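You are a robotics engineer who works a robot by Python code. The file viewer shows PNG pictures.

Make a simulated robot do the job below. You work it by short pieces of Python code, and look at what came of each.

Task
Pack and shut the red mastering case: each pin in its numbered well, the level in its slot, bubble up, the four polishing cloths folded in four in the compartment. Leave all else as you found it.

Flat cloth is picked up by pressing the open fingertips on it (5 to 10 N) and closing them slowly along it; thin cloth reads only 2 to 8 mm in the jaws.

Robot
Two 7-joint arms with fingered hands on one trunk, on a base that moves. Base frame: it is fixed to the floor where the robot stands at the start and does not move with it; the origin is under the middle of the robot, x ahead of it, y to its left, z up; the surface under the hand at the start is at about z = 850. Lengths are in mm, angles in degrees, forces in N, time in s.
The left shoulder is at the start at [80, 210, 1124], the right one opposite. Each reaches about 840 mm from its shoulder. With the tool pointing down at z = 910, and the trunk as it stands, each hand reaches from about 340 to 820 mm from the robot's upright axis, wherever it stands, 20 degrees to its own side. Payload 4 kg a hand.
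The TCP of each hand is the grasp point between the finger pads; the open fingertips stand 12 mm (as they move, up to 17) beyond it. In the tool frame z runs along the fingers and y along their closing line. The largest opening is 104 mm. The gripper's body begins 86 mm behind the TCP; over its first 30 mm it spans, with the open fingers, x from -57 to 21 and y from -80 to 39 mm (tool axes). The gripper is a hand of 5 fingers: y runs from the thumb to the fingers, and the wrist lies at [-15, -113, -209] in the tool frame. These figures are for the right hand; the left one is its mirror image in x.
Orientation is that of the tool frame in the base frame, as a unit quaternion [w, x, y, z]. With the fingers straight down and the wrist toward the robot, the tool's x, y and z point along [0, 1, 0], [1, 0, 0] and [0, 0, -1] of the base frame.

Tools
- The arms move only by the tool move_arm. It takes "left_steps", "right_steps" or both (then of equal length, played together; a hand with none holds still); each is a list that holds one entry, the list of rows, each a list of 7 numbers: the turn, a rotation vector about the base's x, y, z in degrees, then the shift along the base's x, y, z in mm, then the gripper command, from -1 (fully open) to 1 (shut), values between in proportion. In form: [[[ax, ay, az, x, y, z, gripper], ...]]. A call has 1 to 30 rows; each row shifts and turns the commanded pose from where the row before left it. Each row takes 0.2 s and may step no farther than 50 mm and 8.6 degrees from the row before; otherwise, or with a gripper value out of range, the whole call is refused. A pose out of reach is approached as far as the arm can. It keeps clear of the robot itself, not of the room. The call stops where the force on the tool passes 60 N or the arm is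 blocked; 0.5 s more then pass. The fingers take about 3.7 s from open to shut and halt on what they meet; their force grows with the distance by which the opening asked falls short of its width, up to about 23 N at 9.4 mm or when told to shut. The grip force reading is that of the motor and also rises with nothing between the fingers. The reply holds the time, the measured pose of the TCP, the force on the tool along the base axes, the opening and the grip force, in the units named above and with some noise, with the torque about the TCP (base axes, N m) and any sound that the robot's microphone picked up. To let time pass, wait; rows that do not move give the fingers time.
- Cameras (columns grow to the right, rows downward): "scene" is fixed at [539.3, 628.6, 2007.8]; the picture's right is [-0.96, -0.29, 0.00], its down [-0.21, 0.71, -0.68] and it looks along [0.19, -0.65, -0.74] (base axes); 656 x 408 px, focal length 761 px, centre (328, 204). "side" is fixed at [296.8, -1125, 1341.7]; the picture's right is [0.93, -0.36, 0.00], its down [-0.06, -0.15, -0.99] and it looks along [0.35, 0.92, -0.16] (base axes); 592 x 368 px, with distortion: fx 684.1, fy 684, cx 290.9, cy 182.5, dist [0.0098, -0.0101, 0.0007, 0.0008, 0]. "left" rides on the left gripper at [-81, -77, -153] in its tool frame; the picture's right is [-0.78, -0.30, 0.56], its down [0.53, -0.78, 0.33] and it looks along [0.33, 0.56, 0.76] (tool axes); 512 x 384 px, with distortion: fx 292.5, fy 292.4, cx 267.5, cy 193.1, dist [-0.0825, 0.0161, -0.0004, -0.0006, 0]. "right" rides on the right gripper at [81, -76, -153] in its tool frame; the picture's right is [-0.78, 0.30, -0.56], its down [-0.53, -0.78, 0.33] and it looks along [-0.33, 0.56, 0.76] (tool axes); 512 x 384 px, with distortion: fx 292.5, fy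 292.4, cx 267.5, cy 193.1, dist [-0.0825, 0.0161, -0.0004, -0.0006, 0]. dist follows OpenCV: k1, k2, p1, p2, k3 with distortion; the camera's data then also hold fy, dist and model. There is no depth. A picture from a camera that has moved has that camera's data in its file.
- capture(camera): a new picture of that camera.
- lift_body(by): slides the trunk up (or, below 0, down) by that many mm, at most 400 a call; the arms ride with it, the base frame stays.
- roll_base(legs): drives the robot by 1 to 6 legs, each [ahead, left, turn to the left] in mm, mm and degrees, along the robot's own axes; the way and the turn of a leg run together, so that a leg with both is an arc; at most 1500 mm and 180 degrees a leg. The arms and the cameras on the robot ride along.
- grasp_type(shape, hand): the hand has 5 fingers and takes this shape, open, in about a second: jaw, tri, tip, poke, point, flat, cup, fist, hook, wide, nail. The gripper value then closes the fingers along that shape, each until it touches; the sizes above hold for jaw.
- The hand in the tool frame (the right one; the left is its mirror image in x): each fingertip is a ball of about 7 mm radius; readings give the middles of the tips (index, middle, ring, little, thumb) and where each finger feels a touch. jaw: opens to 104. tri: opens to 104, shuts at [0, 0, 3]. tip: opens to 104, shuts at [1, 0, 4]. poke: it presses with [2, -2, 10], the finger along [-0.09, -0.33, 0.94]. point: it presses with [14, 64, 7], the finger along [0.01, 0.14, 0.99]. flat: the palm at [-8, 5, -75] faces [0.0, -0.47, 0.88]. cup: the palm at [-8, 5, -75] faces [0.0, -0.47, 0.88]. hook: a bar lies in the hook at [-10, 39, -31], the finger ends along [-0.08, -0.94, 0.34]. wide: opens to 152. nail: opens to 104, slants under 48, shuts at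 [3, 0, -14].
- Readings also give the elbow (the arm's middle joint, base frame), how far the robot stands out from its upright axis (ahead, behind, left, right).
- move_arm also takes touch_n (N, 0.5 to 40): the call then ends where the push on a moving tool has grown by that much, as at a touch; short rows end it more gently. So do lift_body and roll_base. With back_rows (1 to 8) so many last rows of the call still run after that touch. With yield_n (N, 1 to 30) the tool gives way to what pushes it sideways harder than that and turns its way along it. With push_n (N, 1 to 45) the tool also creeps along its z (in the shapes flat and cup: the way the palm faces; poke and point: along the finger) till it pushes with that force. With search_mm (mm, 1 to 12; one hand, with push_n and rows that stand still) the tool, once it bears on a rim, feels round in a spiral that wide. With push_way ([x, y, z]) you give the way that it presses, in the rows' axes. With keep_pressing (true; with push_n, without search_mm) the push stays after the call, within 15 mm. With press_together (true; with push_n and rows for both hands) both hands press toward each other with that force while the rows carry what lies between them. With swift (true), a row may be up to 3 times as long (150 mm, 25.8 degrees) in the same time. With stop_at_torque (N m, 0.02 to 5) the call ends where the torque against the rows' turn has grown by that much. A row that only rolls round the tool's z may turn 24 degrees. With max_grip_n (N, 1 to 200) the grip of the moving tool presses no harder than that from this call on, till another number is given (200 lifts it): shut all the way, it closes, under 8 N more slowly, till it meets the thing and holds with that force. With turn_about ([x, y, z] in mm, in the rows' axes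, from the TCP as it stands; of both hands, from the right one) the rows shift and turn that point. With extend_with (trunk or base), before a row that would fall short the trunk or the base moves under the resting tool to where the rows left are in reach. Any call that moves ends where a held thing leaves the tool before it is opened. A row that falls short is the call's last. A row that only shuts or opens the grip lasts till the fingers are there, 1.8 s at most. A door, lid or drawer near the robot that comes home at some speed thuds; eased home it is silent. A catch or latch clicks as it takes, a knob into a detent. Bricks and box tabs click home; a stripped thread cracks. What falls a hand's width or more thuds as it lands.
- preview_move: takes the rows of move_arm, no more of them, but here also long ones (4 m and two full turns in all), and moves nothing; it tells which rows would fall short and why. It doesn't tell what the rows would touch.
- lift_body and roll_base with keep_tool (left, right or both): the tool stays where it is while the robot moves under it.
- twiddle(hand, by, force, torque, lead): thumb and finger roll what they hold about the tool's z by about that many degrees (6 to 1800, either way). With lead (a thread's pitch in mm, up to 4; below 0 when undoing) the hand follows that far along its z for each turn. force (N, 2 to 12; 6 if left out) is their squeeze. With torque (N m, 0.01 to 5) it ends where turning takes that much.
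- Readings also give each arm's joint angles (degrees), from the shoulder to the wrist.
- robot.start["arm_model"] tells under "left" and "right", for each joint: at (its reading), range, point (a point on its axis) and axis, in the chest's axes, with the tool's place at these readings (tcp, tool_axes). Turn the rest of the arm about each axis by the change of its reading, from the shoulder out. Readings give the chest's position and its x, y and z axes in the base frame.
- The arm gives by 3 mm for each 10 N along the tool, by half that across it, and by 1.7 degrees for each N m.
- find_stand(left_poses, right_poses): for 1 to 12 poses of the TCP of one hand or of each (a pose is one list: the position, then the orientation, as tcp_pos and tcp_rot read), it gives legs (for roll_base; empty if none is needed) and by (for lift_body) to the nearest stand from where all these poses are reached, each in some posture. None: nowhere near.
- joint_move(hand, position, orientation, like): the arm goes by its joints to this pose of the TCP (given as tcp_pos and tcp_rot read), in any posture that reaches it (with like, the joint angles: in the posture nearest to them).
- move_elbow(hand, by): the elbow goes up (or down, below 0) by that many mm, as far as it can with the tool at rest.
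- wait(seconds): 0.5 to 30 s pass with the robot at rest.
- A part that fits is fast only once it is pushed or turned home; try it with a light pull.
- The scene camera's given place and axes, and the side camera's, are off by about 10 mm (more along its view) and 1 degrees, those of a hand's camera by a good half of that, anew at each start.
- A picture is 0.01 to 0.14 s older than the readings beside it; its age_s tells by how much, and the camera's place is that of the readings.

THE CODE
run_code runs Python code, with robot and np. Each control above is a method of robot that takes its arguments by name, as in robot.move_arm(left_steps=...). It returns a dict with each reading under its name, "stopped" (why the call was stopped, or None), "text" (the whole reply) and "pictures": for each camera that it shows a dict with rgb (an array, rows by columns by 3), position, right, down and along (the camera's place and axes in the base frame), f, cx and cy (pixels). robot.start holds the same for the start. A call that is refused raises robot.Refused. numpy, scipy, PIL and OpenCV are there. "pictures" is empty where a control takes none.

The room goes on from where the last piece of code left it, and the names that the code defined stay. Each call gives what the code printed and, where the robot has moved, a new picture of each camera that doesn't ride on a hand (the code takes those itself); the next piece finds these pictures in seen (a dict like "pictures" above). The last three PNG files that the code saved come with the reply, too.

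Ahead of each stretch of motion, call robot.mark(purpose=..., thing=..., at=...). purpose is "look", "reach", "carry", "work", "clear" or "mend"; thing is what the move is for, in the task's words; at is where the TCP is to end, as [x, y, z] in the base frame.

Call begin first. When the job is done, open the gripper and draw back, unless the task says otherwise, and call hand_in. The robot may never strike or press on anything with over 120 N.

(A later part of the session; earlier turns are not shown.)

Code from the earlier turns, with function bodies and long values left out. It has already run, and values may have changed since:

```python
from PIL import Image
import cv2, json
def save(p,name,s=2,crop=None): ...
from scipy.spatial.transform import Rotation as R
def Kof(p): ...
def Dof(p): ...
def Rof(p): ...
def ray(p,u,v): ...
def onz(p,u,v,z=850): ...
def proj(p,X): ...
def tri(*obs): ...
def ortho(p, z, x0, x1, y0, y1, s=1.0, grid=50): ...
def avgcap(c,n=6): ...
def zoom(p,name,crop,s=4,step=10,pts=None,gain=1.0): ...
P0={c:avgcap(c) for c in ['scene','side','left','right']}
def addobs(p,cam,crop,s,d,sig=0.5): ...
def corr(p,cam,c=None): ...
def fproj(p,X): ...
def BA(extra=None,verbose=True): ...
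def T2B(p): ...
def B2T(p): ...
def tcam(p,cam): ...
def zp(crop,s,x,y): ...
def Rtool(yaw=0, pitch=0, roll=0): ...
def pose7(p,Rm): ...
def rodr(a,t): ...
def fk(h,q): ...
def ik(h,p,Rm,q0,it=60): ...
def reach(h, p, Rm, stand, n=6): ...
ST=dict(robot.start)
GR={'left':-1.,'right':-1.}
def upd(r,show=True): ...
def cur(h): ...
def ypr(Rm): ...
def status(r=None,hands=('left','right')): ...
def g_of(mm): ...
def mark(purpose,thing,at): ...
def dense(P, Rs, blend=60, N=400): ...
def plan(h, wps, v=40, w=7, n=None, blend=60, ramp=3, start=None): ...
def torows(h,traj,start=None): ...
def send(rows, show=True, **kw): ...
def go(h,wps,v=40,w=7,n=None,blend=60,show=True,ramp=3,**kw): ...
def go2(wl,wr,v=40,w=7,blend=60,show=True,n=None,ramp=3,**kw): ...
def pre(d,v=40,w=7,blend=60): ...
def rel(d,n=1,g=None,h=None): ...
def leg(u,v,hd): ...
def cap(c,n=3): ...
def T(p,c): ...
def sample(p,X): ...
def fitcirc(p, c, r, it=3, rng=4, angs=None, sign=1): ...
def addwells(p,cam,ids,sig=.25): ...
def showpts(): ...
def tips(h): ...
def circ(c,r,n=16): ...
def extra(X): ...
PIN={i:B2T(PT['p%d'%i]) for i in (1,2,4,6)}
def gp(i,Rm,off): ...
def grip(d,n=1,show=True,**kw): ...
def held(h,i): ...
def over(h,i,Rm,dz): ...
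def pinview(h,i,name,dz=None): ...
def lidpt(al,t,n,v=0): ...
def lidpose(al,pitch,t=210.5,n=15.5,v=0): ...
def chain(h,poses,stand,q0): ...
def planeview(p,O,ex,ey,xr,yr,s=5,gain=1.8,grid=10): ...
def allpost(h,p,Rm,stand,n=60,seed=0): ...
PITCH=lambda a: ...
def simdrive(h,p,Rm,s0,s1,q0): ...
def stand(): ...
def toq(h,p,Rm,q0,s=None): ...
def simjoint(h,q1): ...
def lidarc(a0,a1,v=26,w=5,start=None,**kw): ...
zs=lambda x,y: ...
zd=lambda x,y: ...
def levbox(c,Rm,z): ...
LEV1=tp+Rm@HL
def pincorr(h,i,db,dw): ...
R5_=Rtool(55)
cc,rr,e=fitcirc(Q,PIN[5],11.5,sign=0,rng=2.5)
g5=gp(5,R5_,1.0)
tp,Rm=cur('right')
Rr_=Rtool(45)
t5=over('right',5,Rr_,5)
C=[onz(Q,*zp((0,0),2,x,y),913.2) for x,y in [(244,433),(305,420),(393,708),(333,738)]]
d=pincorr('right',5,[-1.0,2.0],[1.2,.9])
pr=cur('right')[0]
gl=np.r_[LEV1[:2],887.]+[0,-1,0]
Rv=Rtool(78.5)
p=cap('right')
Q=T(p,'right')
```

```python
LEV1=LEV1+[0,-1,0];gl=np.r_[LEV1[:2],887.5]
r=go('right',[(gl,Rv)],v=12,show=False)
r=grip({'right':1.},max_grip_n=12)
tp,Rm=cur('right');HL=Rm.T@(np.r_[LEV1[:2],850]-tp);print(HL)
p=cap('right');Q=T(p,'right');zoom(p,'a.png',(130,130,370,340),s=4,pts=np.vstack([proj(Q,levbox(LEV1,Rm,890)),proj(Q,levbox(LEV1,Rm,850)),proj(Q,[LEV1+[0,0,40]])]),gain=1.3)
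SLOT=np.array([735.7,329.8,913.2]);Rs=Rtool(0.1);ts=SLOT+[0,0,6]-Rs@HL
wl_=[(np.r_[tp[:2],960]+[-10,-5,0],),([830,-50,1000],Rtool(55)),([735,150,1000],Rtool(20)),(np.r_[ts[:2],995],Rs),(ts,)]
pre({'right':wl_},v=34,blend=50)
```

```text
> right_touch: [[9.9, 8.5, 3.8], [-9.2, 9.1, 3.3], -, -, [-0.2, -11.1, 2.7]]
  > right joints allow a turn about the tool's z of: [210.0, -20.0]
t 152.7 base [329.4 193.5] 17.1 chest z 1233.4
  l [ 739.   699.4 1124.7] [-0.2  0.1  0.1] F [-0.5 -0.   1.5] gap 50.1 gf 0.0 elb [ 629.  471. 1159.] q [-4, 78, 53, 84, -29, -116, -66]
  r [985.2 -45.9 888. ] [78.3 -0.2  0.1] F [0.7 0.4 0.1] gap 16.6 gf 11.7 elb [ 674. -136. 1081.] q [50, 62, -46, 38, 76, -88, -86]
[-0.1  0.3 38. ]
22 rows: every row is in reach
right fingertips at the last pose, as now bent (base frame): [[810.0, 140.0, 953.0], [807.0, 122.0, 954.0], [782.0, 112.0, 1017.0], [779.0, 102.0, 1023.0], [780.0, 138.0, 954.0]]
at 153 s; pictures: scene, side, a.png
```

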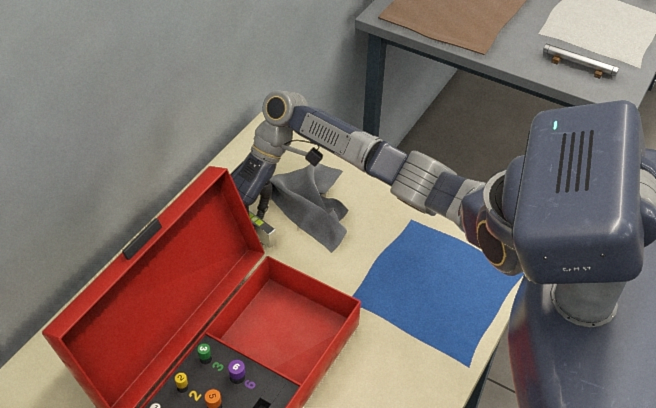

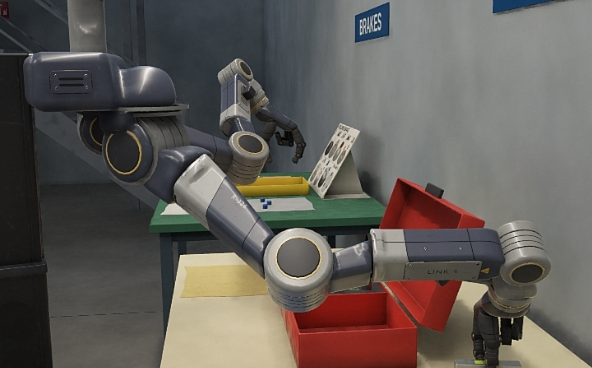

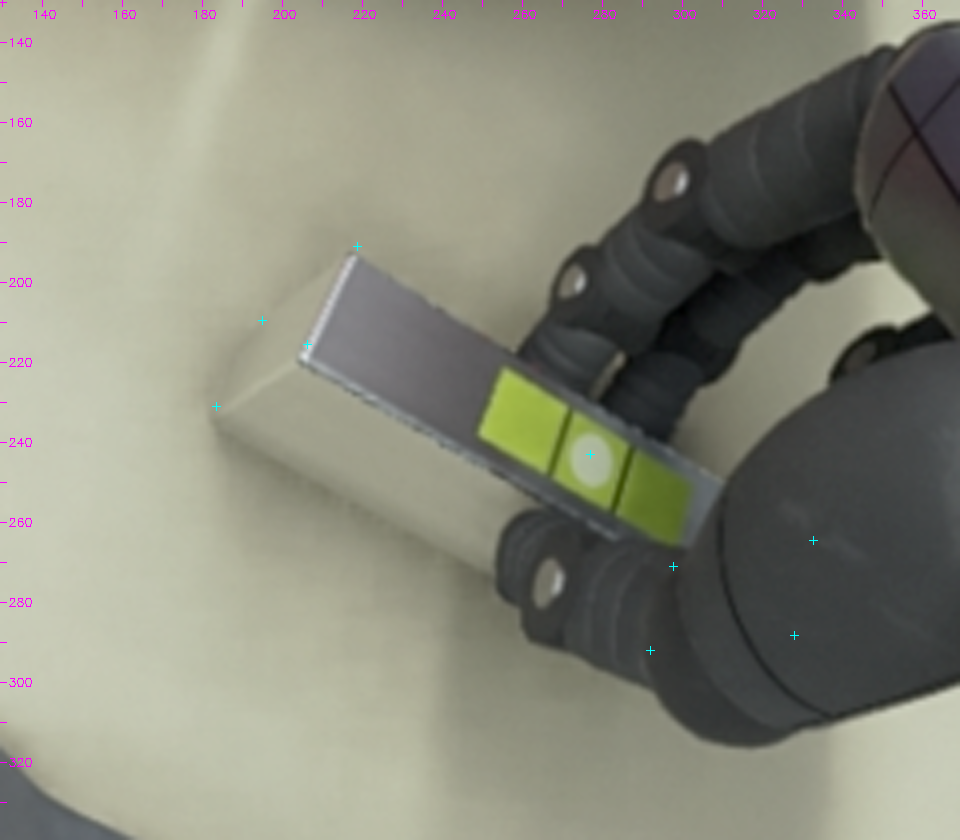

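```python
HL=HL+[0,-.9,0];Rs=Rtool(-1.2);ts=SLOT+[0,0,6]-Rs@HL
wl_=[(np.r_[tp[:2],960]+[-10,-5,0],),([830,-50,1000],Rtool(55)),([735,150,1000],Rtool(20)),(np.r_[ts[:2],995],Rs),(ts,)]
ll=[([690,780,1030],Rtool(0))]
chain('left',[([715,740,1080],Rtool(0)),ll[0]],stand(),ST['left_joint angles'])
mark('carry','level',ts)
r=go2(ll,wl_,v=34,blend=50)
print(ts)
def slotbox(z): return [SLOT*[1,1,0]+[a*10.5,b*51,z] for a in(-1,1) for b in(-1,1)]
p=cap('right');Q=T(p,'right');tp,Rm=cur('right');b=tp+Rm@HL
zoom(p,'a.png',(150,160,350,340),s=5,pts=np.vstack([proj(Q,levbox(b,Rs@R.from_euler('z',-1.3,degrees=True).as_matrix(),b[2])),proj(Q,slotbox(913.2))]),gain=1.8)
zoom(cap('scene'),'b.png',(170,330,330,408),s=7,gain=1.5);zoom(cap('side'),'c.png',(260,220,380,310),s=8,gain=1.5)
```

```text
l [ 715  740 1080] [ 0. -0.  0.] err 0.0 q [   2.   73.   57.   82.  -25. -112.  -71.] elb [ 617.  495. 1138.]
    l [ 690  780 1030] [ 0. -0.  0.] err 0.1 q [   8.   69.   60.   77.  -22. -108.  -77.] elb [ 601.  521. 1118.]
  > right_touch: [[9.0, 8.9, 4.4], [-9.4, 9.1, 4.1], -, -, [-0.3, -11.3, 2.8]]
  > left joints allow a turn about the tool's z of: [80.0, -180.0]
  > right joints allow a turn about the tool's z of: [70.0, -250.0]
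t 158.2 base [329.4 193.5] 17.1 chest z 1232.2
  l [ 689.9  779.3 1028.6] [-0.2 -0.   0. ] F [-0.2  1.1  0.6] gap 50.1 gf 0.1 elb [ 599.  521. 1114.] q [8, 69, 60, 78, -21, -109, -77]
  r [736.7 330.2 956.7] [-0.7 -0.   0.2] F [ 0.3 -0.2 -1.4] gap 14.5 gf 11.9 elb [ 747.   45. 1128.] q [7, 70, -88, 103, 35, -108, 104]
[736.3 329.9 957.2]
at 158 s; pictures: scene, side, a.png, b.png, c.png
```

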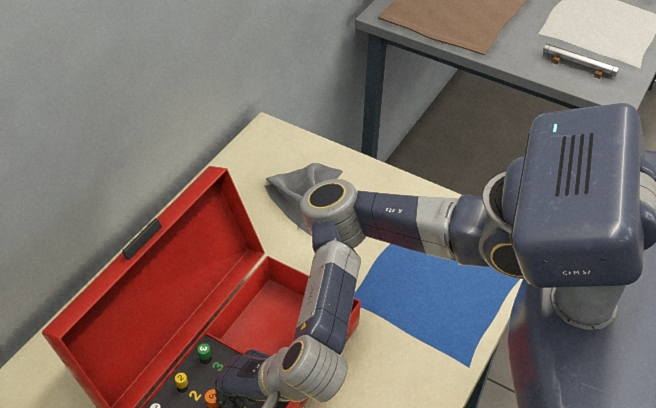

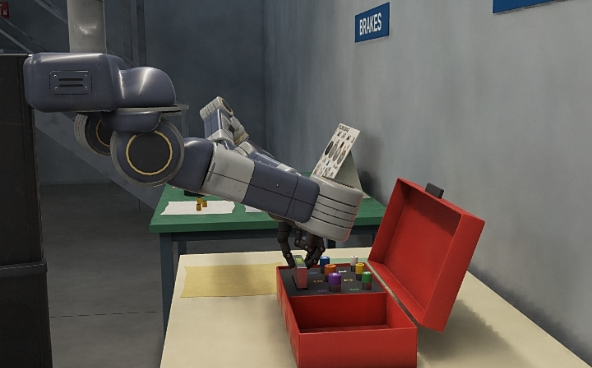

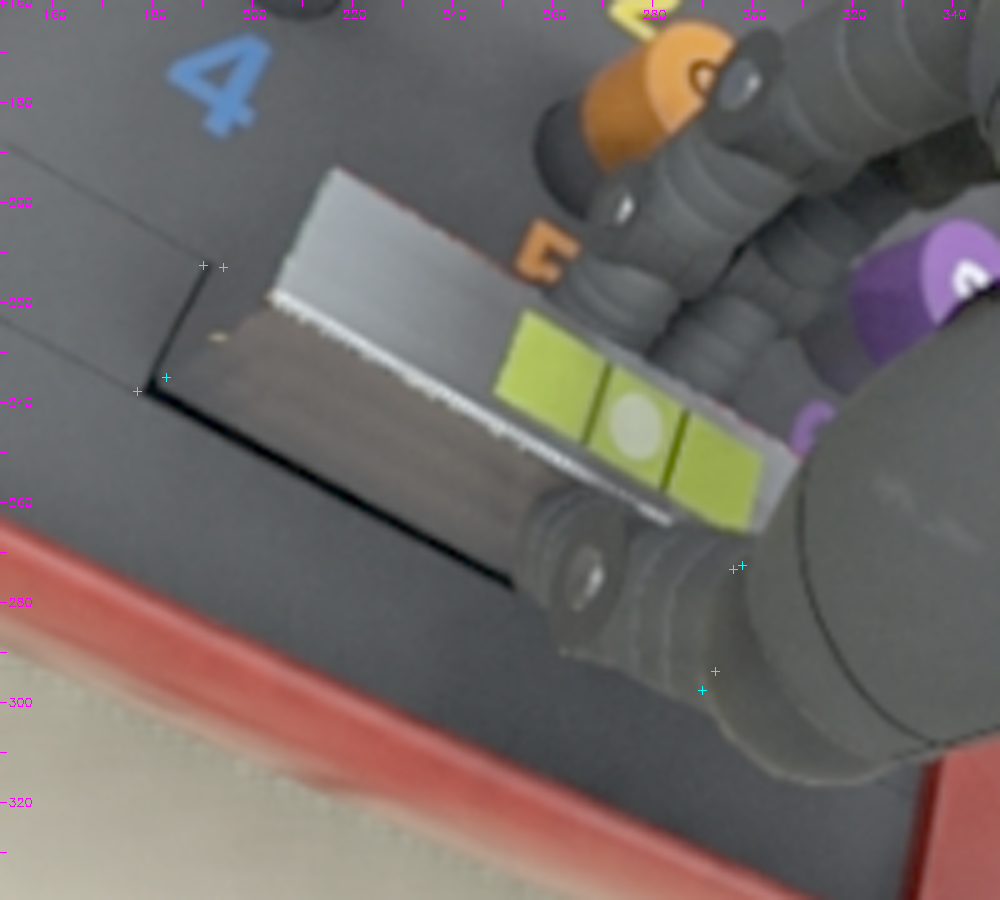

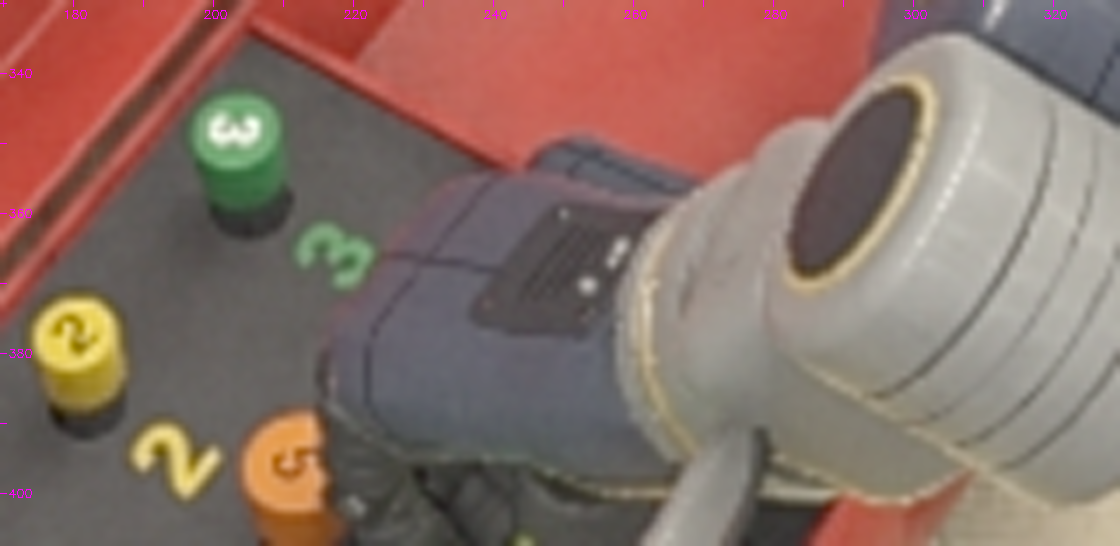

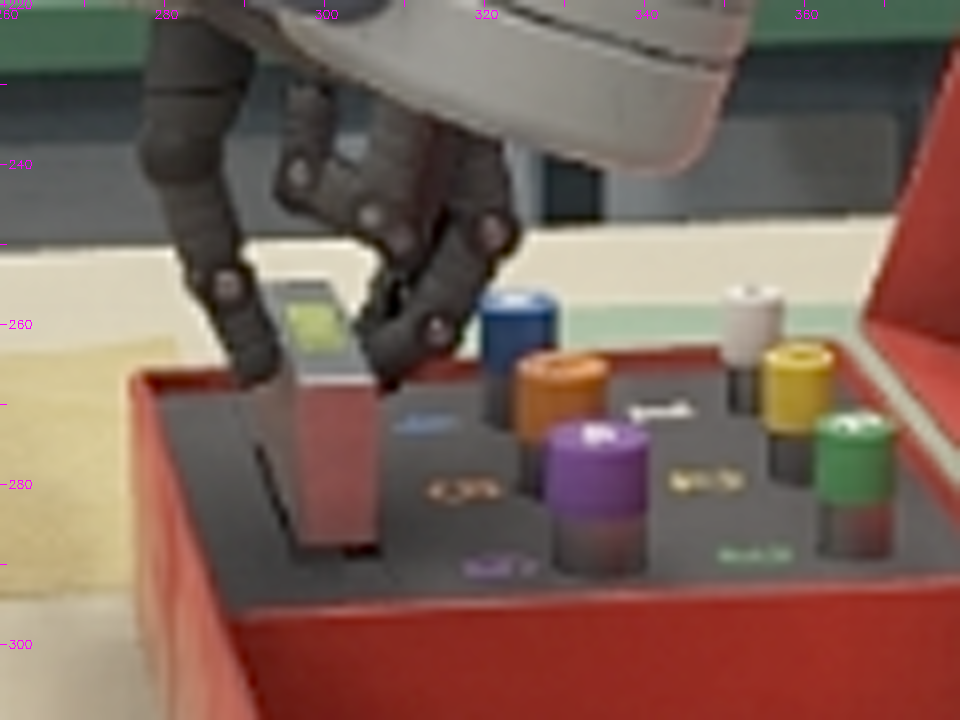

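```python
zq=lambda x,y:zp((150,160),5,x,y)
a=onz(Q,*zq(157,381),b[2]);a2=onz(Q,*zq(515,574),b[2]);s1=onz(Q,*zq(146,392),913.2);s2=onz(Q,*zq(211,263),913.2);s3=onz(Q,*zq(512,589),913.2)
top=[onz(Q,*zq(x,y),b[2]+40) for x,y in[(335,167),(267,302),(668,527),(800,458)]]
print('level low',a,a2,'slot',s1,s2,s3,'top',top)
```

```text
level low [725.9 380.1 918.7] [725.9 320.1 918.7] slot [725.7 379.7 913.2] [747.1 380.  913.2] [725.6 317.  913.2] top [array([745.5, 380.4, 958.7]), array([726.1, 380.6, 958.7]), array([726.8, 321.9, 958.7]), array([745.3, 304.6, 958.7])]
at 158 s; pictures: none, as the robot has not moved
```

```python
mark('carry','level',ts-[0,0,30])
r=send({'right':rel([.7,-2.0,-1.5],1,h='right')+rel([0,0,-1],1,h='right')+rel([0,0,-29.5],8,h='right')},touch_n=5)
p=cap('right');tp,Rm=cur('right');print(tp+Rm@HL-SLOT)
zoom(p,'a.png',(150,160,350,340),s=5,gain=1.8);zoom(cap('side'),'c.png',(260,220,380,310),s=8,gain=1.5)
```

```text
> right_touch: [[7.7, 7.2, 4.0], [-9.3, 8.0, 4.1], -, -, [-0.6, -12.2, 3.0]]
  > right joints allow a turn about the tool's z of: [80.0, -250.0]
t 160.5 base [329.4 193.5] 17.1 chest z 1232.3
  l [ 689.2  779.2 1028.9] [-0.2  0.2  0. ] F [-0.2  0.6  0.9] gap 50.1 gf 0.0 elb [ 599.  521. 1114.] q [8, 69, 60, 78, -21, -109, -77]
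  r [737.7 328.5 927.9] [-0.7  0.1  0.1] F [0.2 1.8 2.3] gap 15.2 gf 11.8 elb [ 741.   38. 1113.] q [9, 66, -92, 102, 31, -105, 105]
[  1.5  -1.4 -23.3]
at 161 s; pictures: scene, side, a.png, c.png
```

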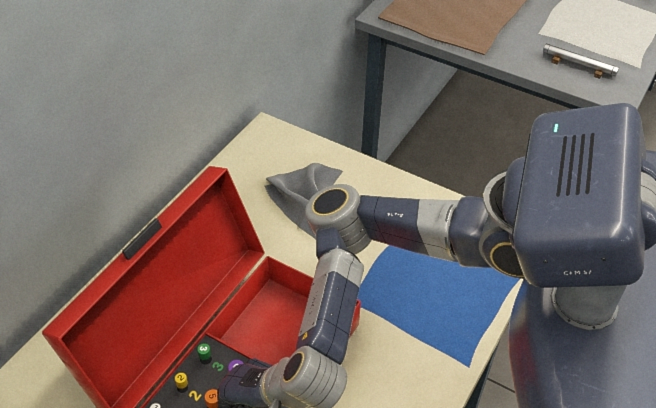

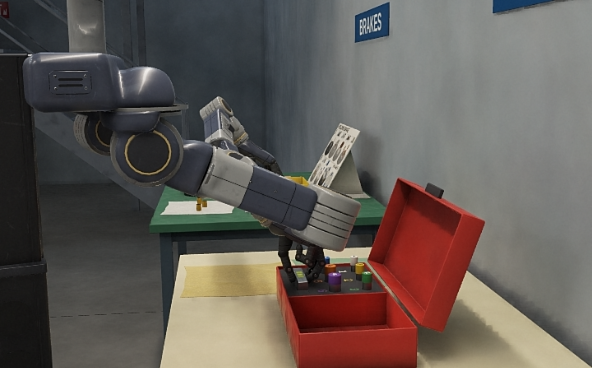

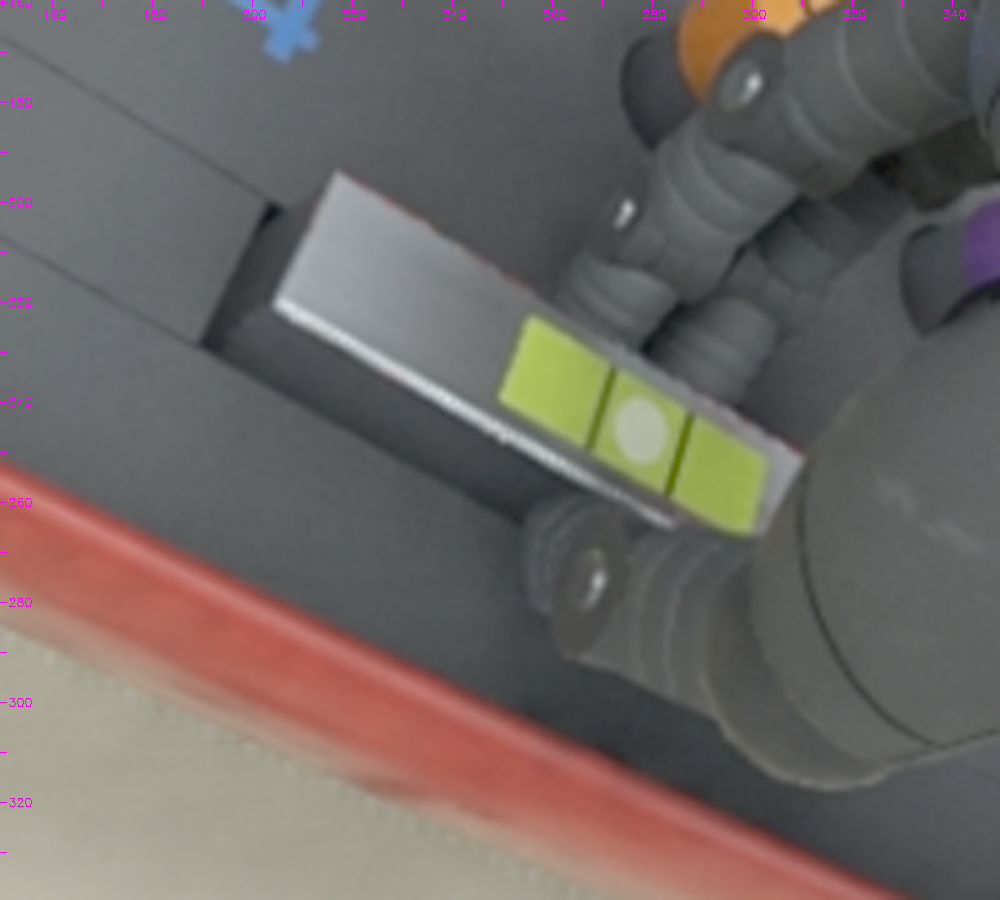

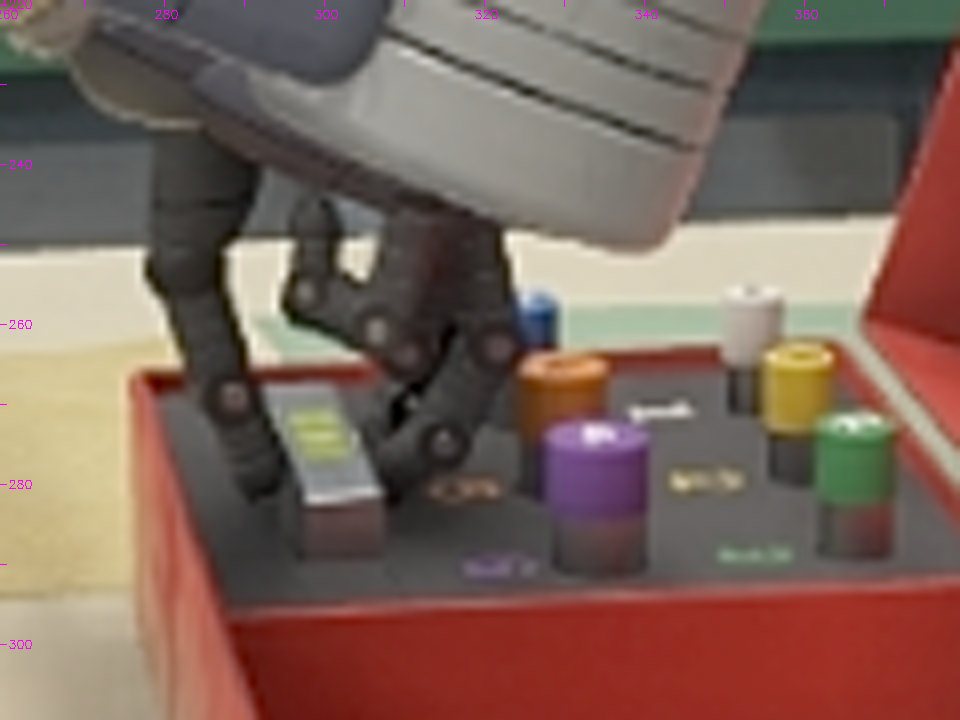

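```python
pr=cur('right')[0]
mark('clear','level',pr+[0,-40,90])
grip({'right':g_of(24)},show=False)
r=go('right',[(pr+[-2,0,55],None,24),(pr+[10,-70,95],Rtool(15),40)],v=28,blend=30)
save(cap('right'),'a.png')
def clothmask(im,col):
    hsv=cv2.cvtColor(im,cv2.COLOR_RGB2HSV).astype(int);H,S_,V=hsv[...,0],hsv[...,1],hsv[...,2]
    m={'blue':(H>95)&(H<120)&(S_>115)&(V>70),'green':(H>50)&(H<85)&(S_>60)&(V>50),'yellow':(H>17)&(H<32)&(S_>130)&(V>70)}[col].astype(np.uint8)
    m=cv2.morphologyEx(m,cv2.MORPH_OPEN,np.ones((3,3),np.uint8));n,lab,stt,_=cv2.connectedComponentsWithStats(m);return (lab==1+np.argmax(stt[1:,4])).astype(np.uint8)
def outline(Q,col,box,z=851,s=2):
    im=ortho(Q,z,*box,s,0);m=clothmask(im,col);c=max(cv2.findContours(m,cv2.RETR_EXTERNAL,cv2.CHAIN_APPROX_NONE)[0],key=len)[:,0]
    P=np.stack([box[1]-c[:,1]/s,box[3]-c[:,0]/s],1);yy,xx=np.nonzero(m);cen=np.array([box[1]-yy.mean()/s,box[3]-xx.mean()/s])
    cor=[P[np.argmax((P-cen)@np.array(d))] for d in((-1,-1),(-1,1),(1,1),(1,-1))]
    print(col,'centre',cen,'area',m.sum()/s/s,'corners NR,NL,FL,FR',*cor);return P,cen,cor
Pb,cb,kb=outline(T(P0['right'],'right'),'blue',(450,800,-280,40))
Image.fromarray(ortho(T(P0['right'],'right'),851,450,800,-280,40,2.5,25)).save('b.png')
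for f in (0,):
    s1=(115,-118,0,1233)
    for h,ps in [('left',[([613,-10,862],Rtool(-8)),([650,-10,1000],Rtool(-8)),([505,-10,875],Rtool(-8,20)),([570,-118,862],Rtool(-90)),([570,-118,1010],Rtool(-80)),([875,134,1010],Rtool(0,15)),([760,134,880],Rtool(0,0))]),('right',[([613,-226,862],Rtool(8)),([650,-226,1000],Rtool(8)),([505,-226,875],Rtool(8,20))])]:
        chain(h,ps,s1,[50,40,-55,90,45,-75,0])
```

```text
> right joints allow a turn about the tool's z of: [90.0, -240.0]
t 165.1 base [329.4 193.5] 17.1 chest z 1231.2
  l [ 690.4  779.3 1029.2] [-0.2 -0.   0. ] F [-0.4 -0.   1.3] gap 50.1 gf 0.1 elb [ 599.  521. 1114.] q [8, 69, 60, 78, -21, -109, -77]
  r [ 747.5  258.7 1019.9] [14.8  0.2 -0.1] F [-0.9 -0.3 -0.9] gap 39.1 gf 0.1 elb [ 754.  -62. 1200.] q [28, 84, -87, 121, 49, -97, 90]
blue centre [ 613.4 -118.2] area 60196.75 corners NR,NL,FL,FR [ 482. -232.] [490.5  12. ] [736.5   1. ] [ 728.  -242.5]
    l [613 -10 862] [-8. -0.  0.] err 0.0 q [ 39.  26. -68.  99.   9. -75.  26.] elb [278. 187. 961.]
    l [ 650  -10 1000] [-8. -0.  0.] err 0.1 q [ 26.  50. -54. 100.  26. -93.  31.] elb [ 383.  205. 1031.]
    l [505 -10 875] [-8. 20. -0.] err 0.0 q [ 35. -35. -36. 123.  -2. -39. -21.] elb [ 34.  -4. 996.]
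    l [ 570 -118  862] [-90.  -0.   0.] err 0.1 q [ 12.  33. -39.  79.  53. -87. -59.] elb [337. 135. 973.]
    l [ 570 -118 1010] [-80.  -0.   0.] err 0.1 q [   9.   46.  -33.   93.   56. -100.  -33.] elb [ 394.  135. 1014.]
    l [ 875  134 1010] [ 0. 15.  0.] err 0.1 q [ 14.  60. -19.  51.  16. -57.   1.] elb [ 433.  161. 1068.]
    l [760 134 880] [ 0. -0.  0.] err 0.0 q [ 20.  41. -22.  66.  14. -68.   1.] elb [361. 161. 994.]
    r [ 613 -226  862] [ 8. -0.  0.] err 0.0 q [ 40.  26. -68.  99.   9. -75.  26.] elb [ 277. -422.  961.]
    r [ 650 -226 1000] [ 8. -0.  0.] err 0.1 q [ 27.  50. -54. 100.  26. -93.  31.] elb [ 382. -441. 1031.]
    r [ 505 -226  875] [ 8. 20.  0.] err 0.2 q [ 36. -35. -36. 123.  -1. -39. -23.] elb [  34. -228.  997.]
at 165 s; pictures: scene, side, a.png, b.png
```

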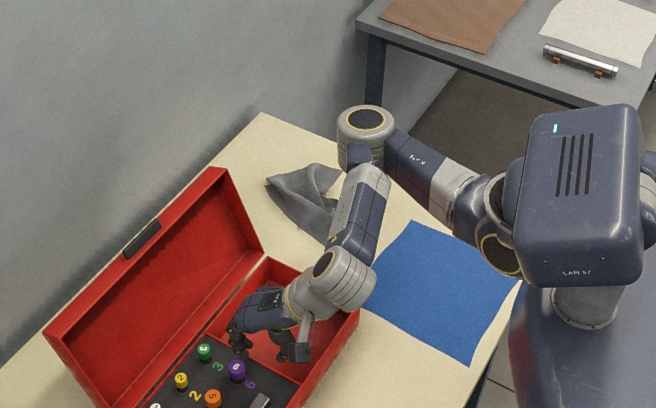

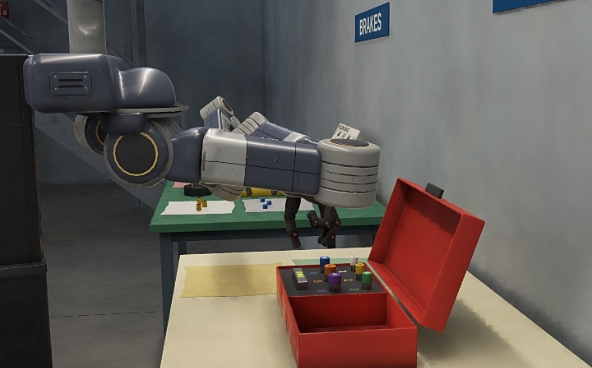

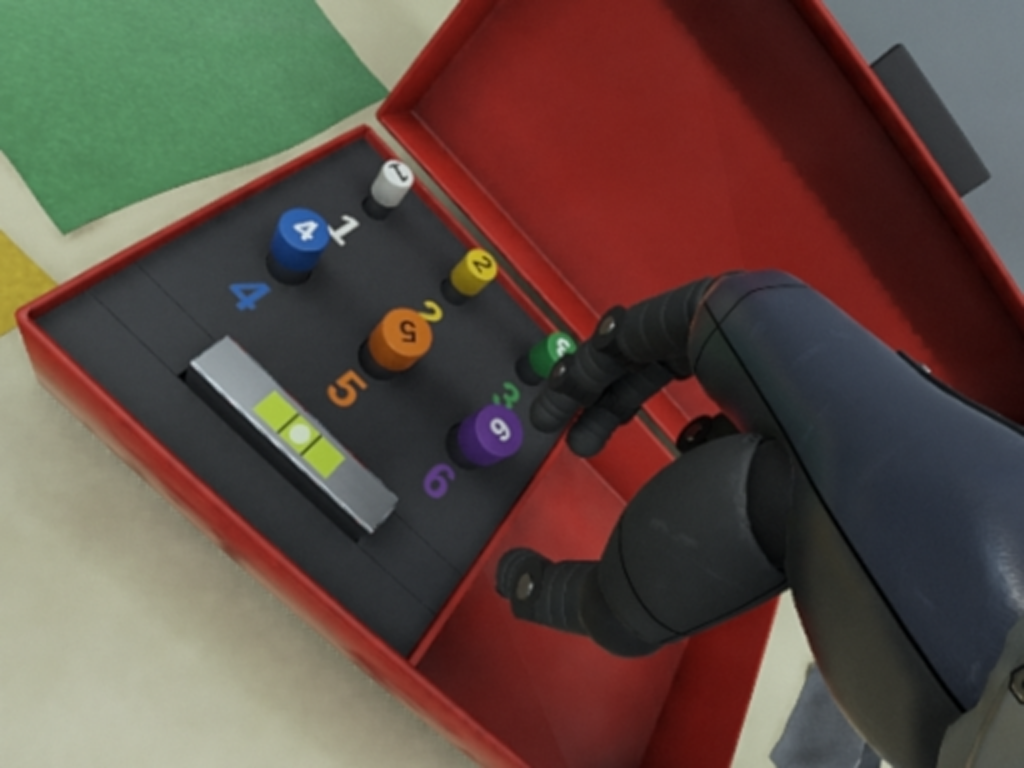

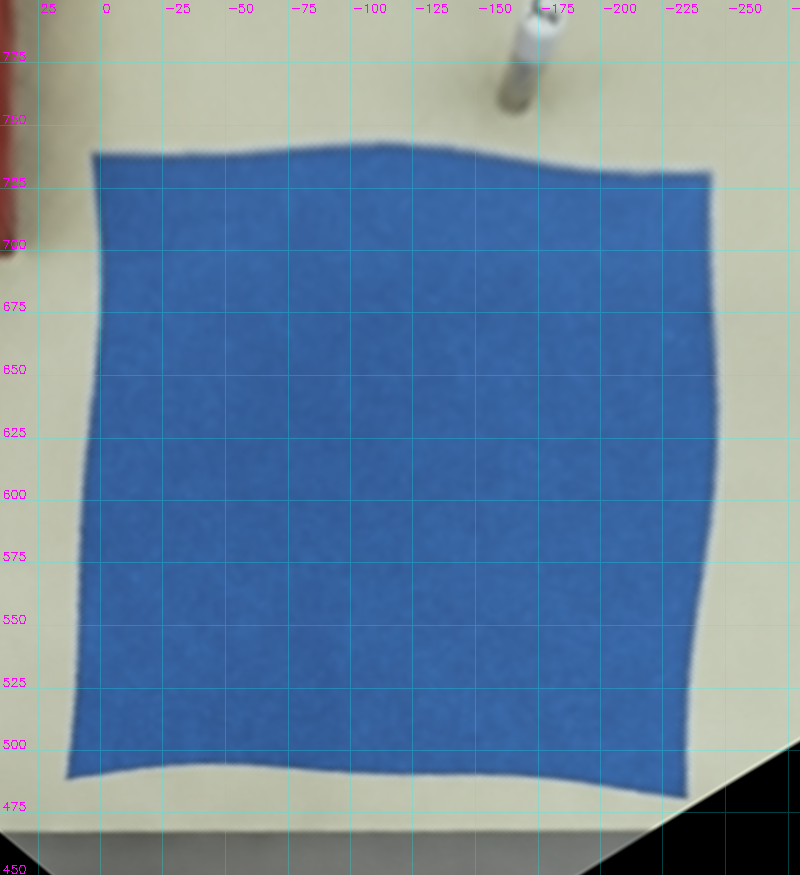

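```python
mark('reach','blue polishing cloth',[613,-226,900])
r=upd(robot.roll_base(legs=[leg(108,-118,0)]))
for tgt,Rm in [([613,-8,960],Rtool(-12)),([613,30,990],Rtool(-15))]:
    q,e=toq('left',tgt,Rm,[25,50,-55,100,25,-85,25]);print(q,e);simjoint('left',q)
```

```text
t 168.1 base [ 107.6 -113.7] 0.4 chest z 1231.2
  l [ 626.1  341.3 1029.2] [-17.1   0.1   0.1] F [-0.2  0.6  2.1] gap 50.1 gf 0.0 elb [ 464.  121. 1114.] q [8, 69, 60, 78, -21, -109, -77]
  r [ 529.2 -173.1 1019.4] [-2.1  0.2 -0.1] F [ 0.2  0.8 -0.8] gap 39.1 gf 0.3 elb [ 444. -482. 1200.] q [28, 84, -87, 121, 49, -97, 90]
[ 31.5  40.5 -58.9 105.7  22.3 -89.7  27. ] 0.11285181864186386
   [ 623.  344. 1032.] [-17.    0.4   0.2] elb [ 464.  123. 1115.]
   [ 630.  361. 1068.] [-8.1 -0.3  6.8] elb [ 452.  138. 1094.]
   [ 645.  356. 1098.] [-2.3  1.6 12.5] elb [ 439.  153. 1075.]
   [ 665.  329. 1116.] [ 0.3  4.7 16.2] elb [ 424.  167. 1058.]
   [ 684.  282. 1117.] [ 0.1  7.4 17.7] elb [ 407.  179. 1043.]
   [ 695.  220. 1099.] [-2.1  8.9 16.8] elb [ 390.  190. 1029.]
   [ 691.  146. 1062.] [-5.2  8.3 13.4] elb [ 373.  199. 1017.]
   [ 665.   68. 1013.] [-8.6  5.4  7.7] elb [ 355.  207. 1006.]
   [613.  -8. 960.] [-12.  -0.   0.] elb [338. 212. 997.]
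[ 36.8  44.  -54.9 107.6  30.7 -92.4  19.4] 0.15144025595829877
   [ 623.  344. 1032.] [-17.    0.4   0.2] elb [ 464.  123. 1115.]
   [ 629.  365. 1072.] [-8.6  0.9  6.9] elb [ 453.  141. 1097.]
   [ 642.  363. 1107.] [-3.5  3.6 12.3] elb [ 440.  159. 1079.]
   [ 658.  340. 1129.] [-1.5  6.8 15.9] elb [ 425.  176. 1064.]
   [ 675.  297. 1135.] [-2.2  9.3 17.4] elb [ 409.  191. 1050.]
   [ 685.  240. 1121.] [-4.7 10.2 16.6] elb [ 391.  204. 1037.]
   [ 682.  173. 1088.] [-8.   9.1 13.3] elb [ 373.  216. 1026.]
   [ 659.  101. 1042.] [-11.5   5.7   7.7] elb [ 355.  225. 1016.]
   [613.  30. 990.] [-15.  -0.  -0.] elb [ 338.  232. 1008.]
at 168 s; pictures: scene, side
```

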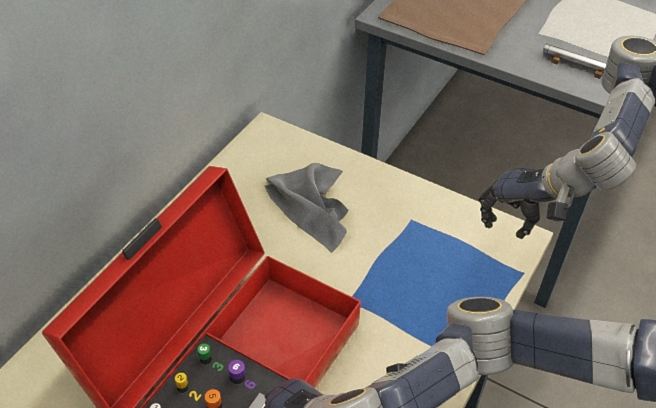

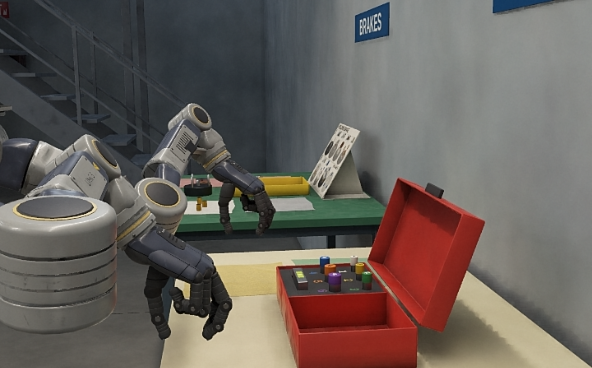

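```python
mark('reach','blue polishing cloth',[611,-228,900])
r=go('right',[([600,-228,965],Rtool(3),40)],v=30,show=False)
q,e=toq('left',[615,20,975],Rtool(-10),[33,42,-57,106,26,-90,24]);ps=pose7([615,20,975],Rtool(-10))
r=upd(robot.joint_move(hand='left',position=ps[:3],orientation=ps[3:],like=[float(a) for a in q]))
for yw in (0,5,10):
    print(yw);pre({'left':[([615,-11,900],Rtool(-2-yw),40),([615,-11,864],)],'right':[([611,-228,900],Rtool(-2+yw),40),([611,-228,864],)]})
save(cap('left'),'a.png');save(cap('right'),'b.png')
```

```text
t 173.8 base [ 107.6 -113.7] 0.4 chest z 1231.0
  l [615.3  18.6 975.4] [-10.1  -0.1  -0.1] F [0.2 0.5 1. ] gap 50.1 gf 0.1 elb [ 336.  224. 1003.] q [36, 42, -58, 108, 25, -92, 26]
  r [ 599.6 -228.7  965. ] [3.  0.2 0. ] F [ 1.2  1.3 -0.2] gap 39.1 gf 0.2 elb [ 394. -537. 1176.] q [43, 79, -95, 111, 43, -75, 71]
0
6 rows: every row is in reach
left fingertips at the last pose, as now bent (base frame): [[621.0, -182.0, 860.0], [626.0, -165.0, 860.0], [593.0, -138.0, 920.0], [595.0, -128.0, 926.0], [561.0, -155.0, 861.0]]
right fingertips at the last pose, as now bent (base frame): [[563.0, -373.0, 860.0], [557.0, -390.0, 860.0], [520.0, -396.0, 919.0], [515.0, -406.0, 926.0], [507.0, -366.0, 861.0]]
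5
6 rows: every row is in reach
left fingertips at the last pose, as now bent (base frame): [[619.0, -184.0, 860.0], [626.0, -168.0, 860.0], [595.0, -139.0, 920.0], [598.0, -128.0, 926.0], [562.0, -152.0, 861.0]]
right fingertips at the last pose, as now bent (base frame): [[562.0, -371.0, 860.0], [559.0, -388.0, 860.0], [522.0, -397.0, 919.0], [518.0, -408.0, 926.0], [507.0, -368.0, 861.0]]
10
6 rows: every row is in reach
left fingertips at the last pose, as now bent (base frame): [[617.0, -187.0, 860.0], [625.0, -170.0, 860.0], [597.0, -139.0, 920.0], [601.0, -129.0, 926.0], [563.0, -150.0, 861.0]]
right fingertips at the last pose, as now bent (base frame): [[562.0, -368.0, 860.0], [560.0, -386.0, 860.0], [524.0, -398.0, 919.0], [521.0, -409.0, 926.0], [506.0, -371.0, 861.0]]
at 174 s; pictures: scene, side, a.png, b.png
```

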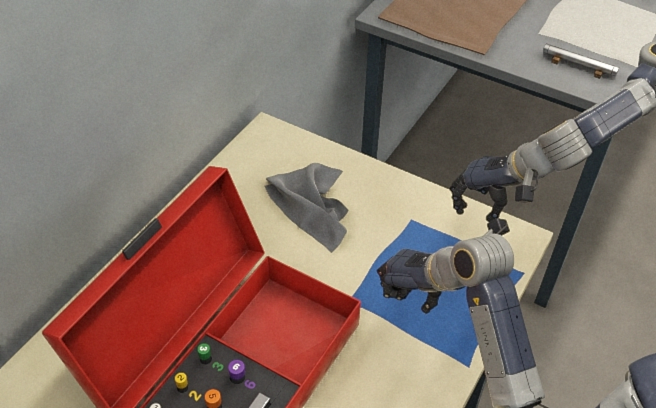

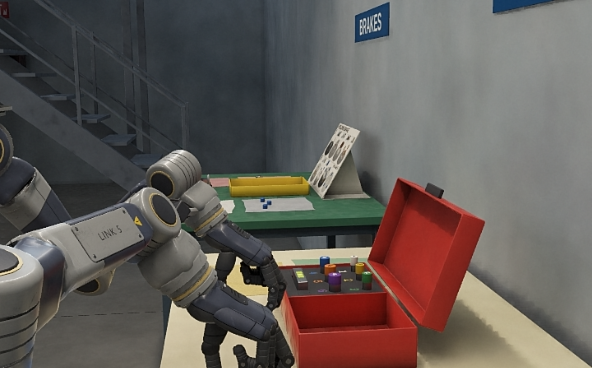

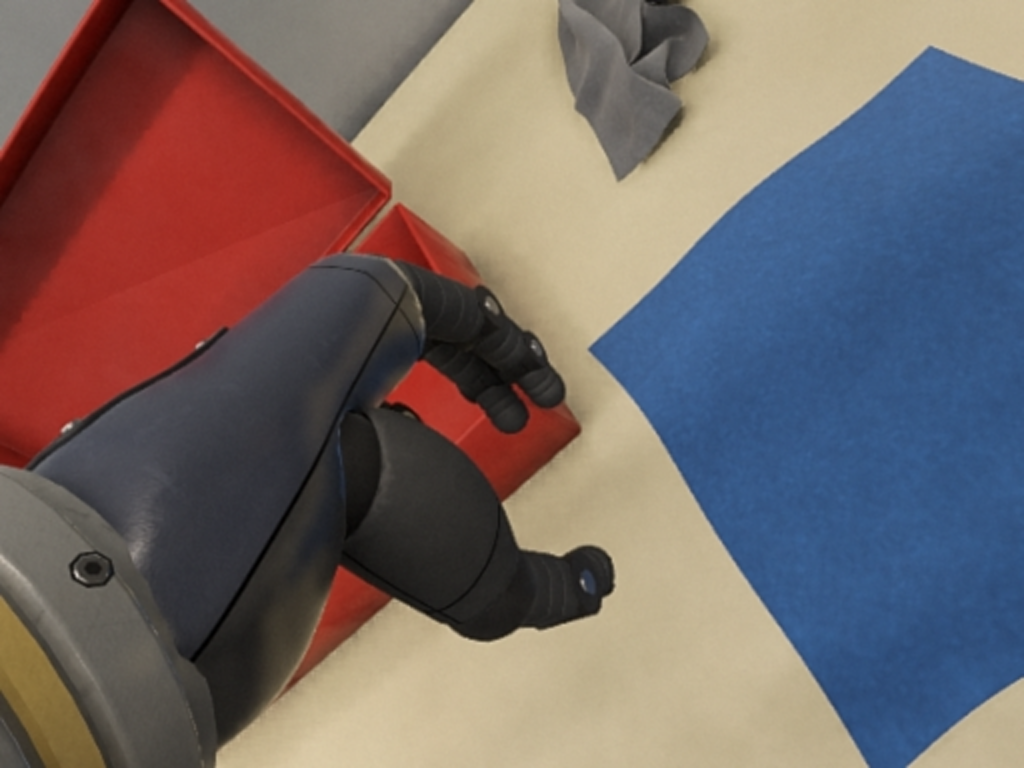

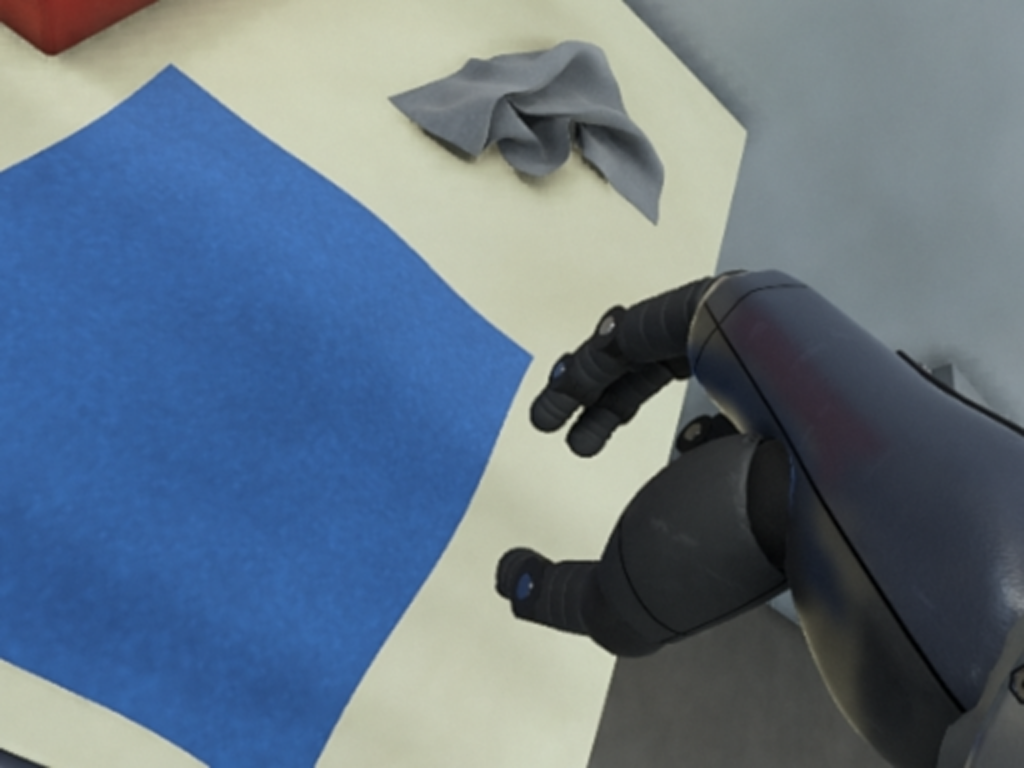

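```python
pl=np.array([617,-14,866.]);pr=np.array([609.5,-223,866.])
mark('reach','blue polishing cloth',pr)
r=go2([(pl+[0,0,45],Rtool(-7),40),(pl,)],[(pr+[0,0,45],Rtool(3),40),(pr,)],v=24,blend=25)
mark('work','blue polishing cloth',pr-[0,0,4])
r=grip({'left':GR['left'],'right':GR['right']},n=4,push_n=7)
save(cap('left'),'a.png');save(cap('right'),'b.png')
```

```text
> left joints allow a turn about the tool's z of: [190.0, -70.0]
  > right joints allow a turn about the tool's z of: [130.0, -40.0]
t 176.5 base [ 107.6 -113.7] 0.4 chest z 1230.6
  l [616.6 -12.4 865.6] [-6.9  0.1  0.1] F [-0.7  0.7  1.5] gap 40.5 gf 0.1 elb [288. 195. 965.] q [36, 29, -68, 99, 10, -76, 30]
  r [ 609.1 -222.6  865.9] [ 3.  -0.   0.2] F [0.2 1.7 0.7] gap 39.1 gf 0.0 elb [ 390. -522. 1126.] q [41, 68, -107, 101, 29, -65, 75]
  > left joints allow a turn about the tool's z of: [190.0, -80.0]
  > right joints allow a turn about the tool's z of: [130.0, -40.0]
t 177.5 base [ 107.6 -113.7] 0.4 chest z 1230.9
  l [616.7 -12.8 862. ] [-7.   0.2  0.1] F [-0.4 -0.5  7. ] gap 40.7 gf 0.1 elb [286. 193. 964.] q [37, 28, -68, 98, 9, -75, 30]
  r [ 608.9 -222.7  862.1] [3.  0.1 0.2] F [0.6 1.9 6.6] gap 40.5 gf 0.1 elb [ 390. -521. 1124.] q [41, 68, -107, 100, 28, -64, 75]
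at 178 s; pictures: scene, side, a.png, b.png
```

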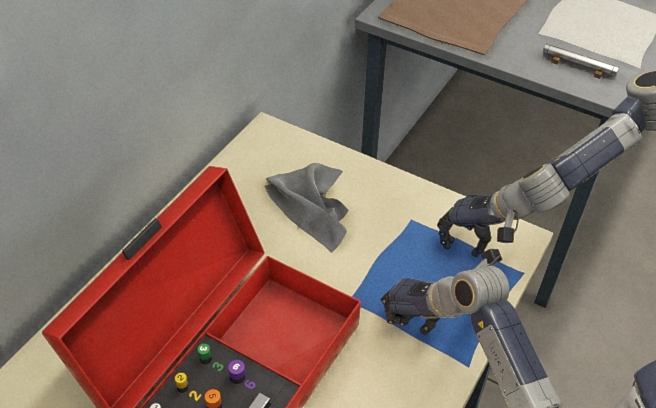

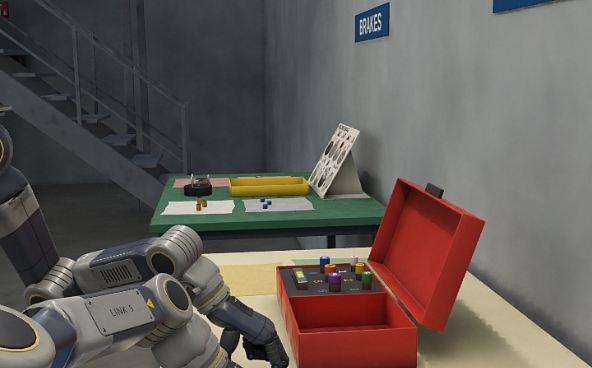

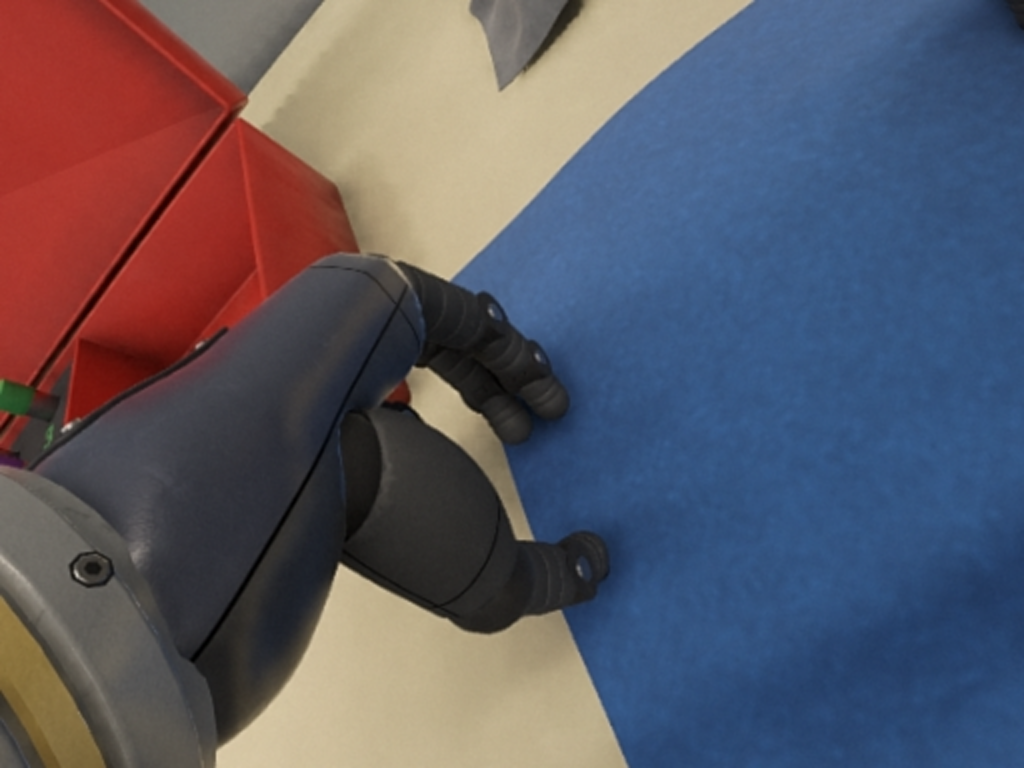

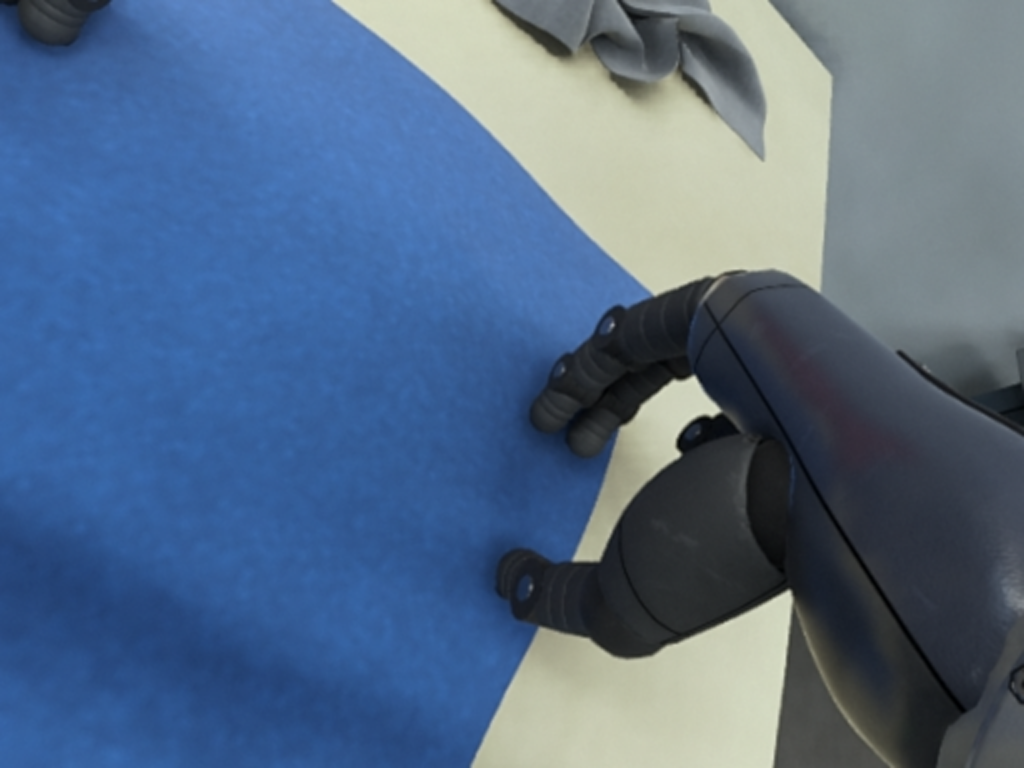

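```python
def pinch(hands,o0,push=7,grip_n=20):
    gs=[g_of(o) for o in np.arange(o0-4,6,-4)]+[1.]*3
    return send({h:[[0]*6+[g] for g in gs] for h in hands},push_n=push,max_grip_n=grip_n)
r=pinch(('left','right'),40)
print(ST['left_fingertips'],ST['right_fingertips'])
save(cap('left'),'a.png');save(cap('right'),'b.png');zoom(cap('scene'),'c.png',(330,190,560,390),s=4)
```

```text
> left joints allow a turn about the tool's z of: [190.0, -80.0]
  > right joints allow a turn about the tool's z of: [130.0, -40.0]
t 181.8 base [ 107.6 -113.7] 0.4 chest z 1230.8
  l [616.7 -13.  860.7] [-7.   0.3 -0.1] F [ 0.1 -1.4  8.6] gap 4.6 gf 20.1 elb [285. 193. 963.] q [37, 28, -68, 98, 9, -75, 30]
  r [ 609.4 -221.5  861.6] [3.  0.3 0.4] F [1.  0.1 7.8] gap 5.8 gf 19.8 elb [ 389. -521. 1122.] q [41, 68, -107, 100, 28, -64, 75]
[[-7.9, 6.6, 2.9], [10.5, 5.2, 1.0], [24.1, -5.4, -64.7], [37.3, -5.1, -70.2], [-1.1, 2.4, -2.4]] [[8.2, 8.1, 3.2], [-9.5, 8.2, 2.7], [-24.7, -5.0, -65.9], [-38.1, -5.7, -70.0], [1.2, -5.4, 0.9]]
at 182 s; pictures: scene, side, a.png, b.png, c.png
```

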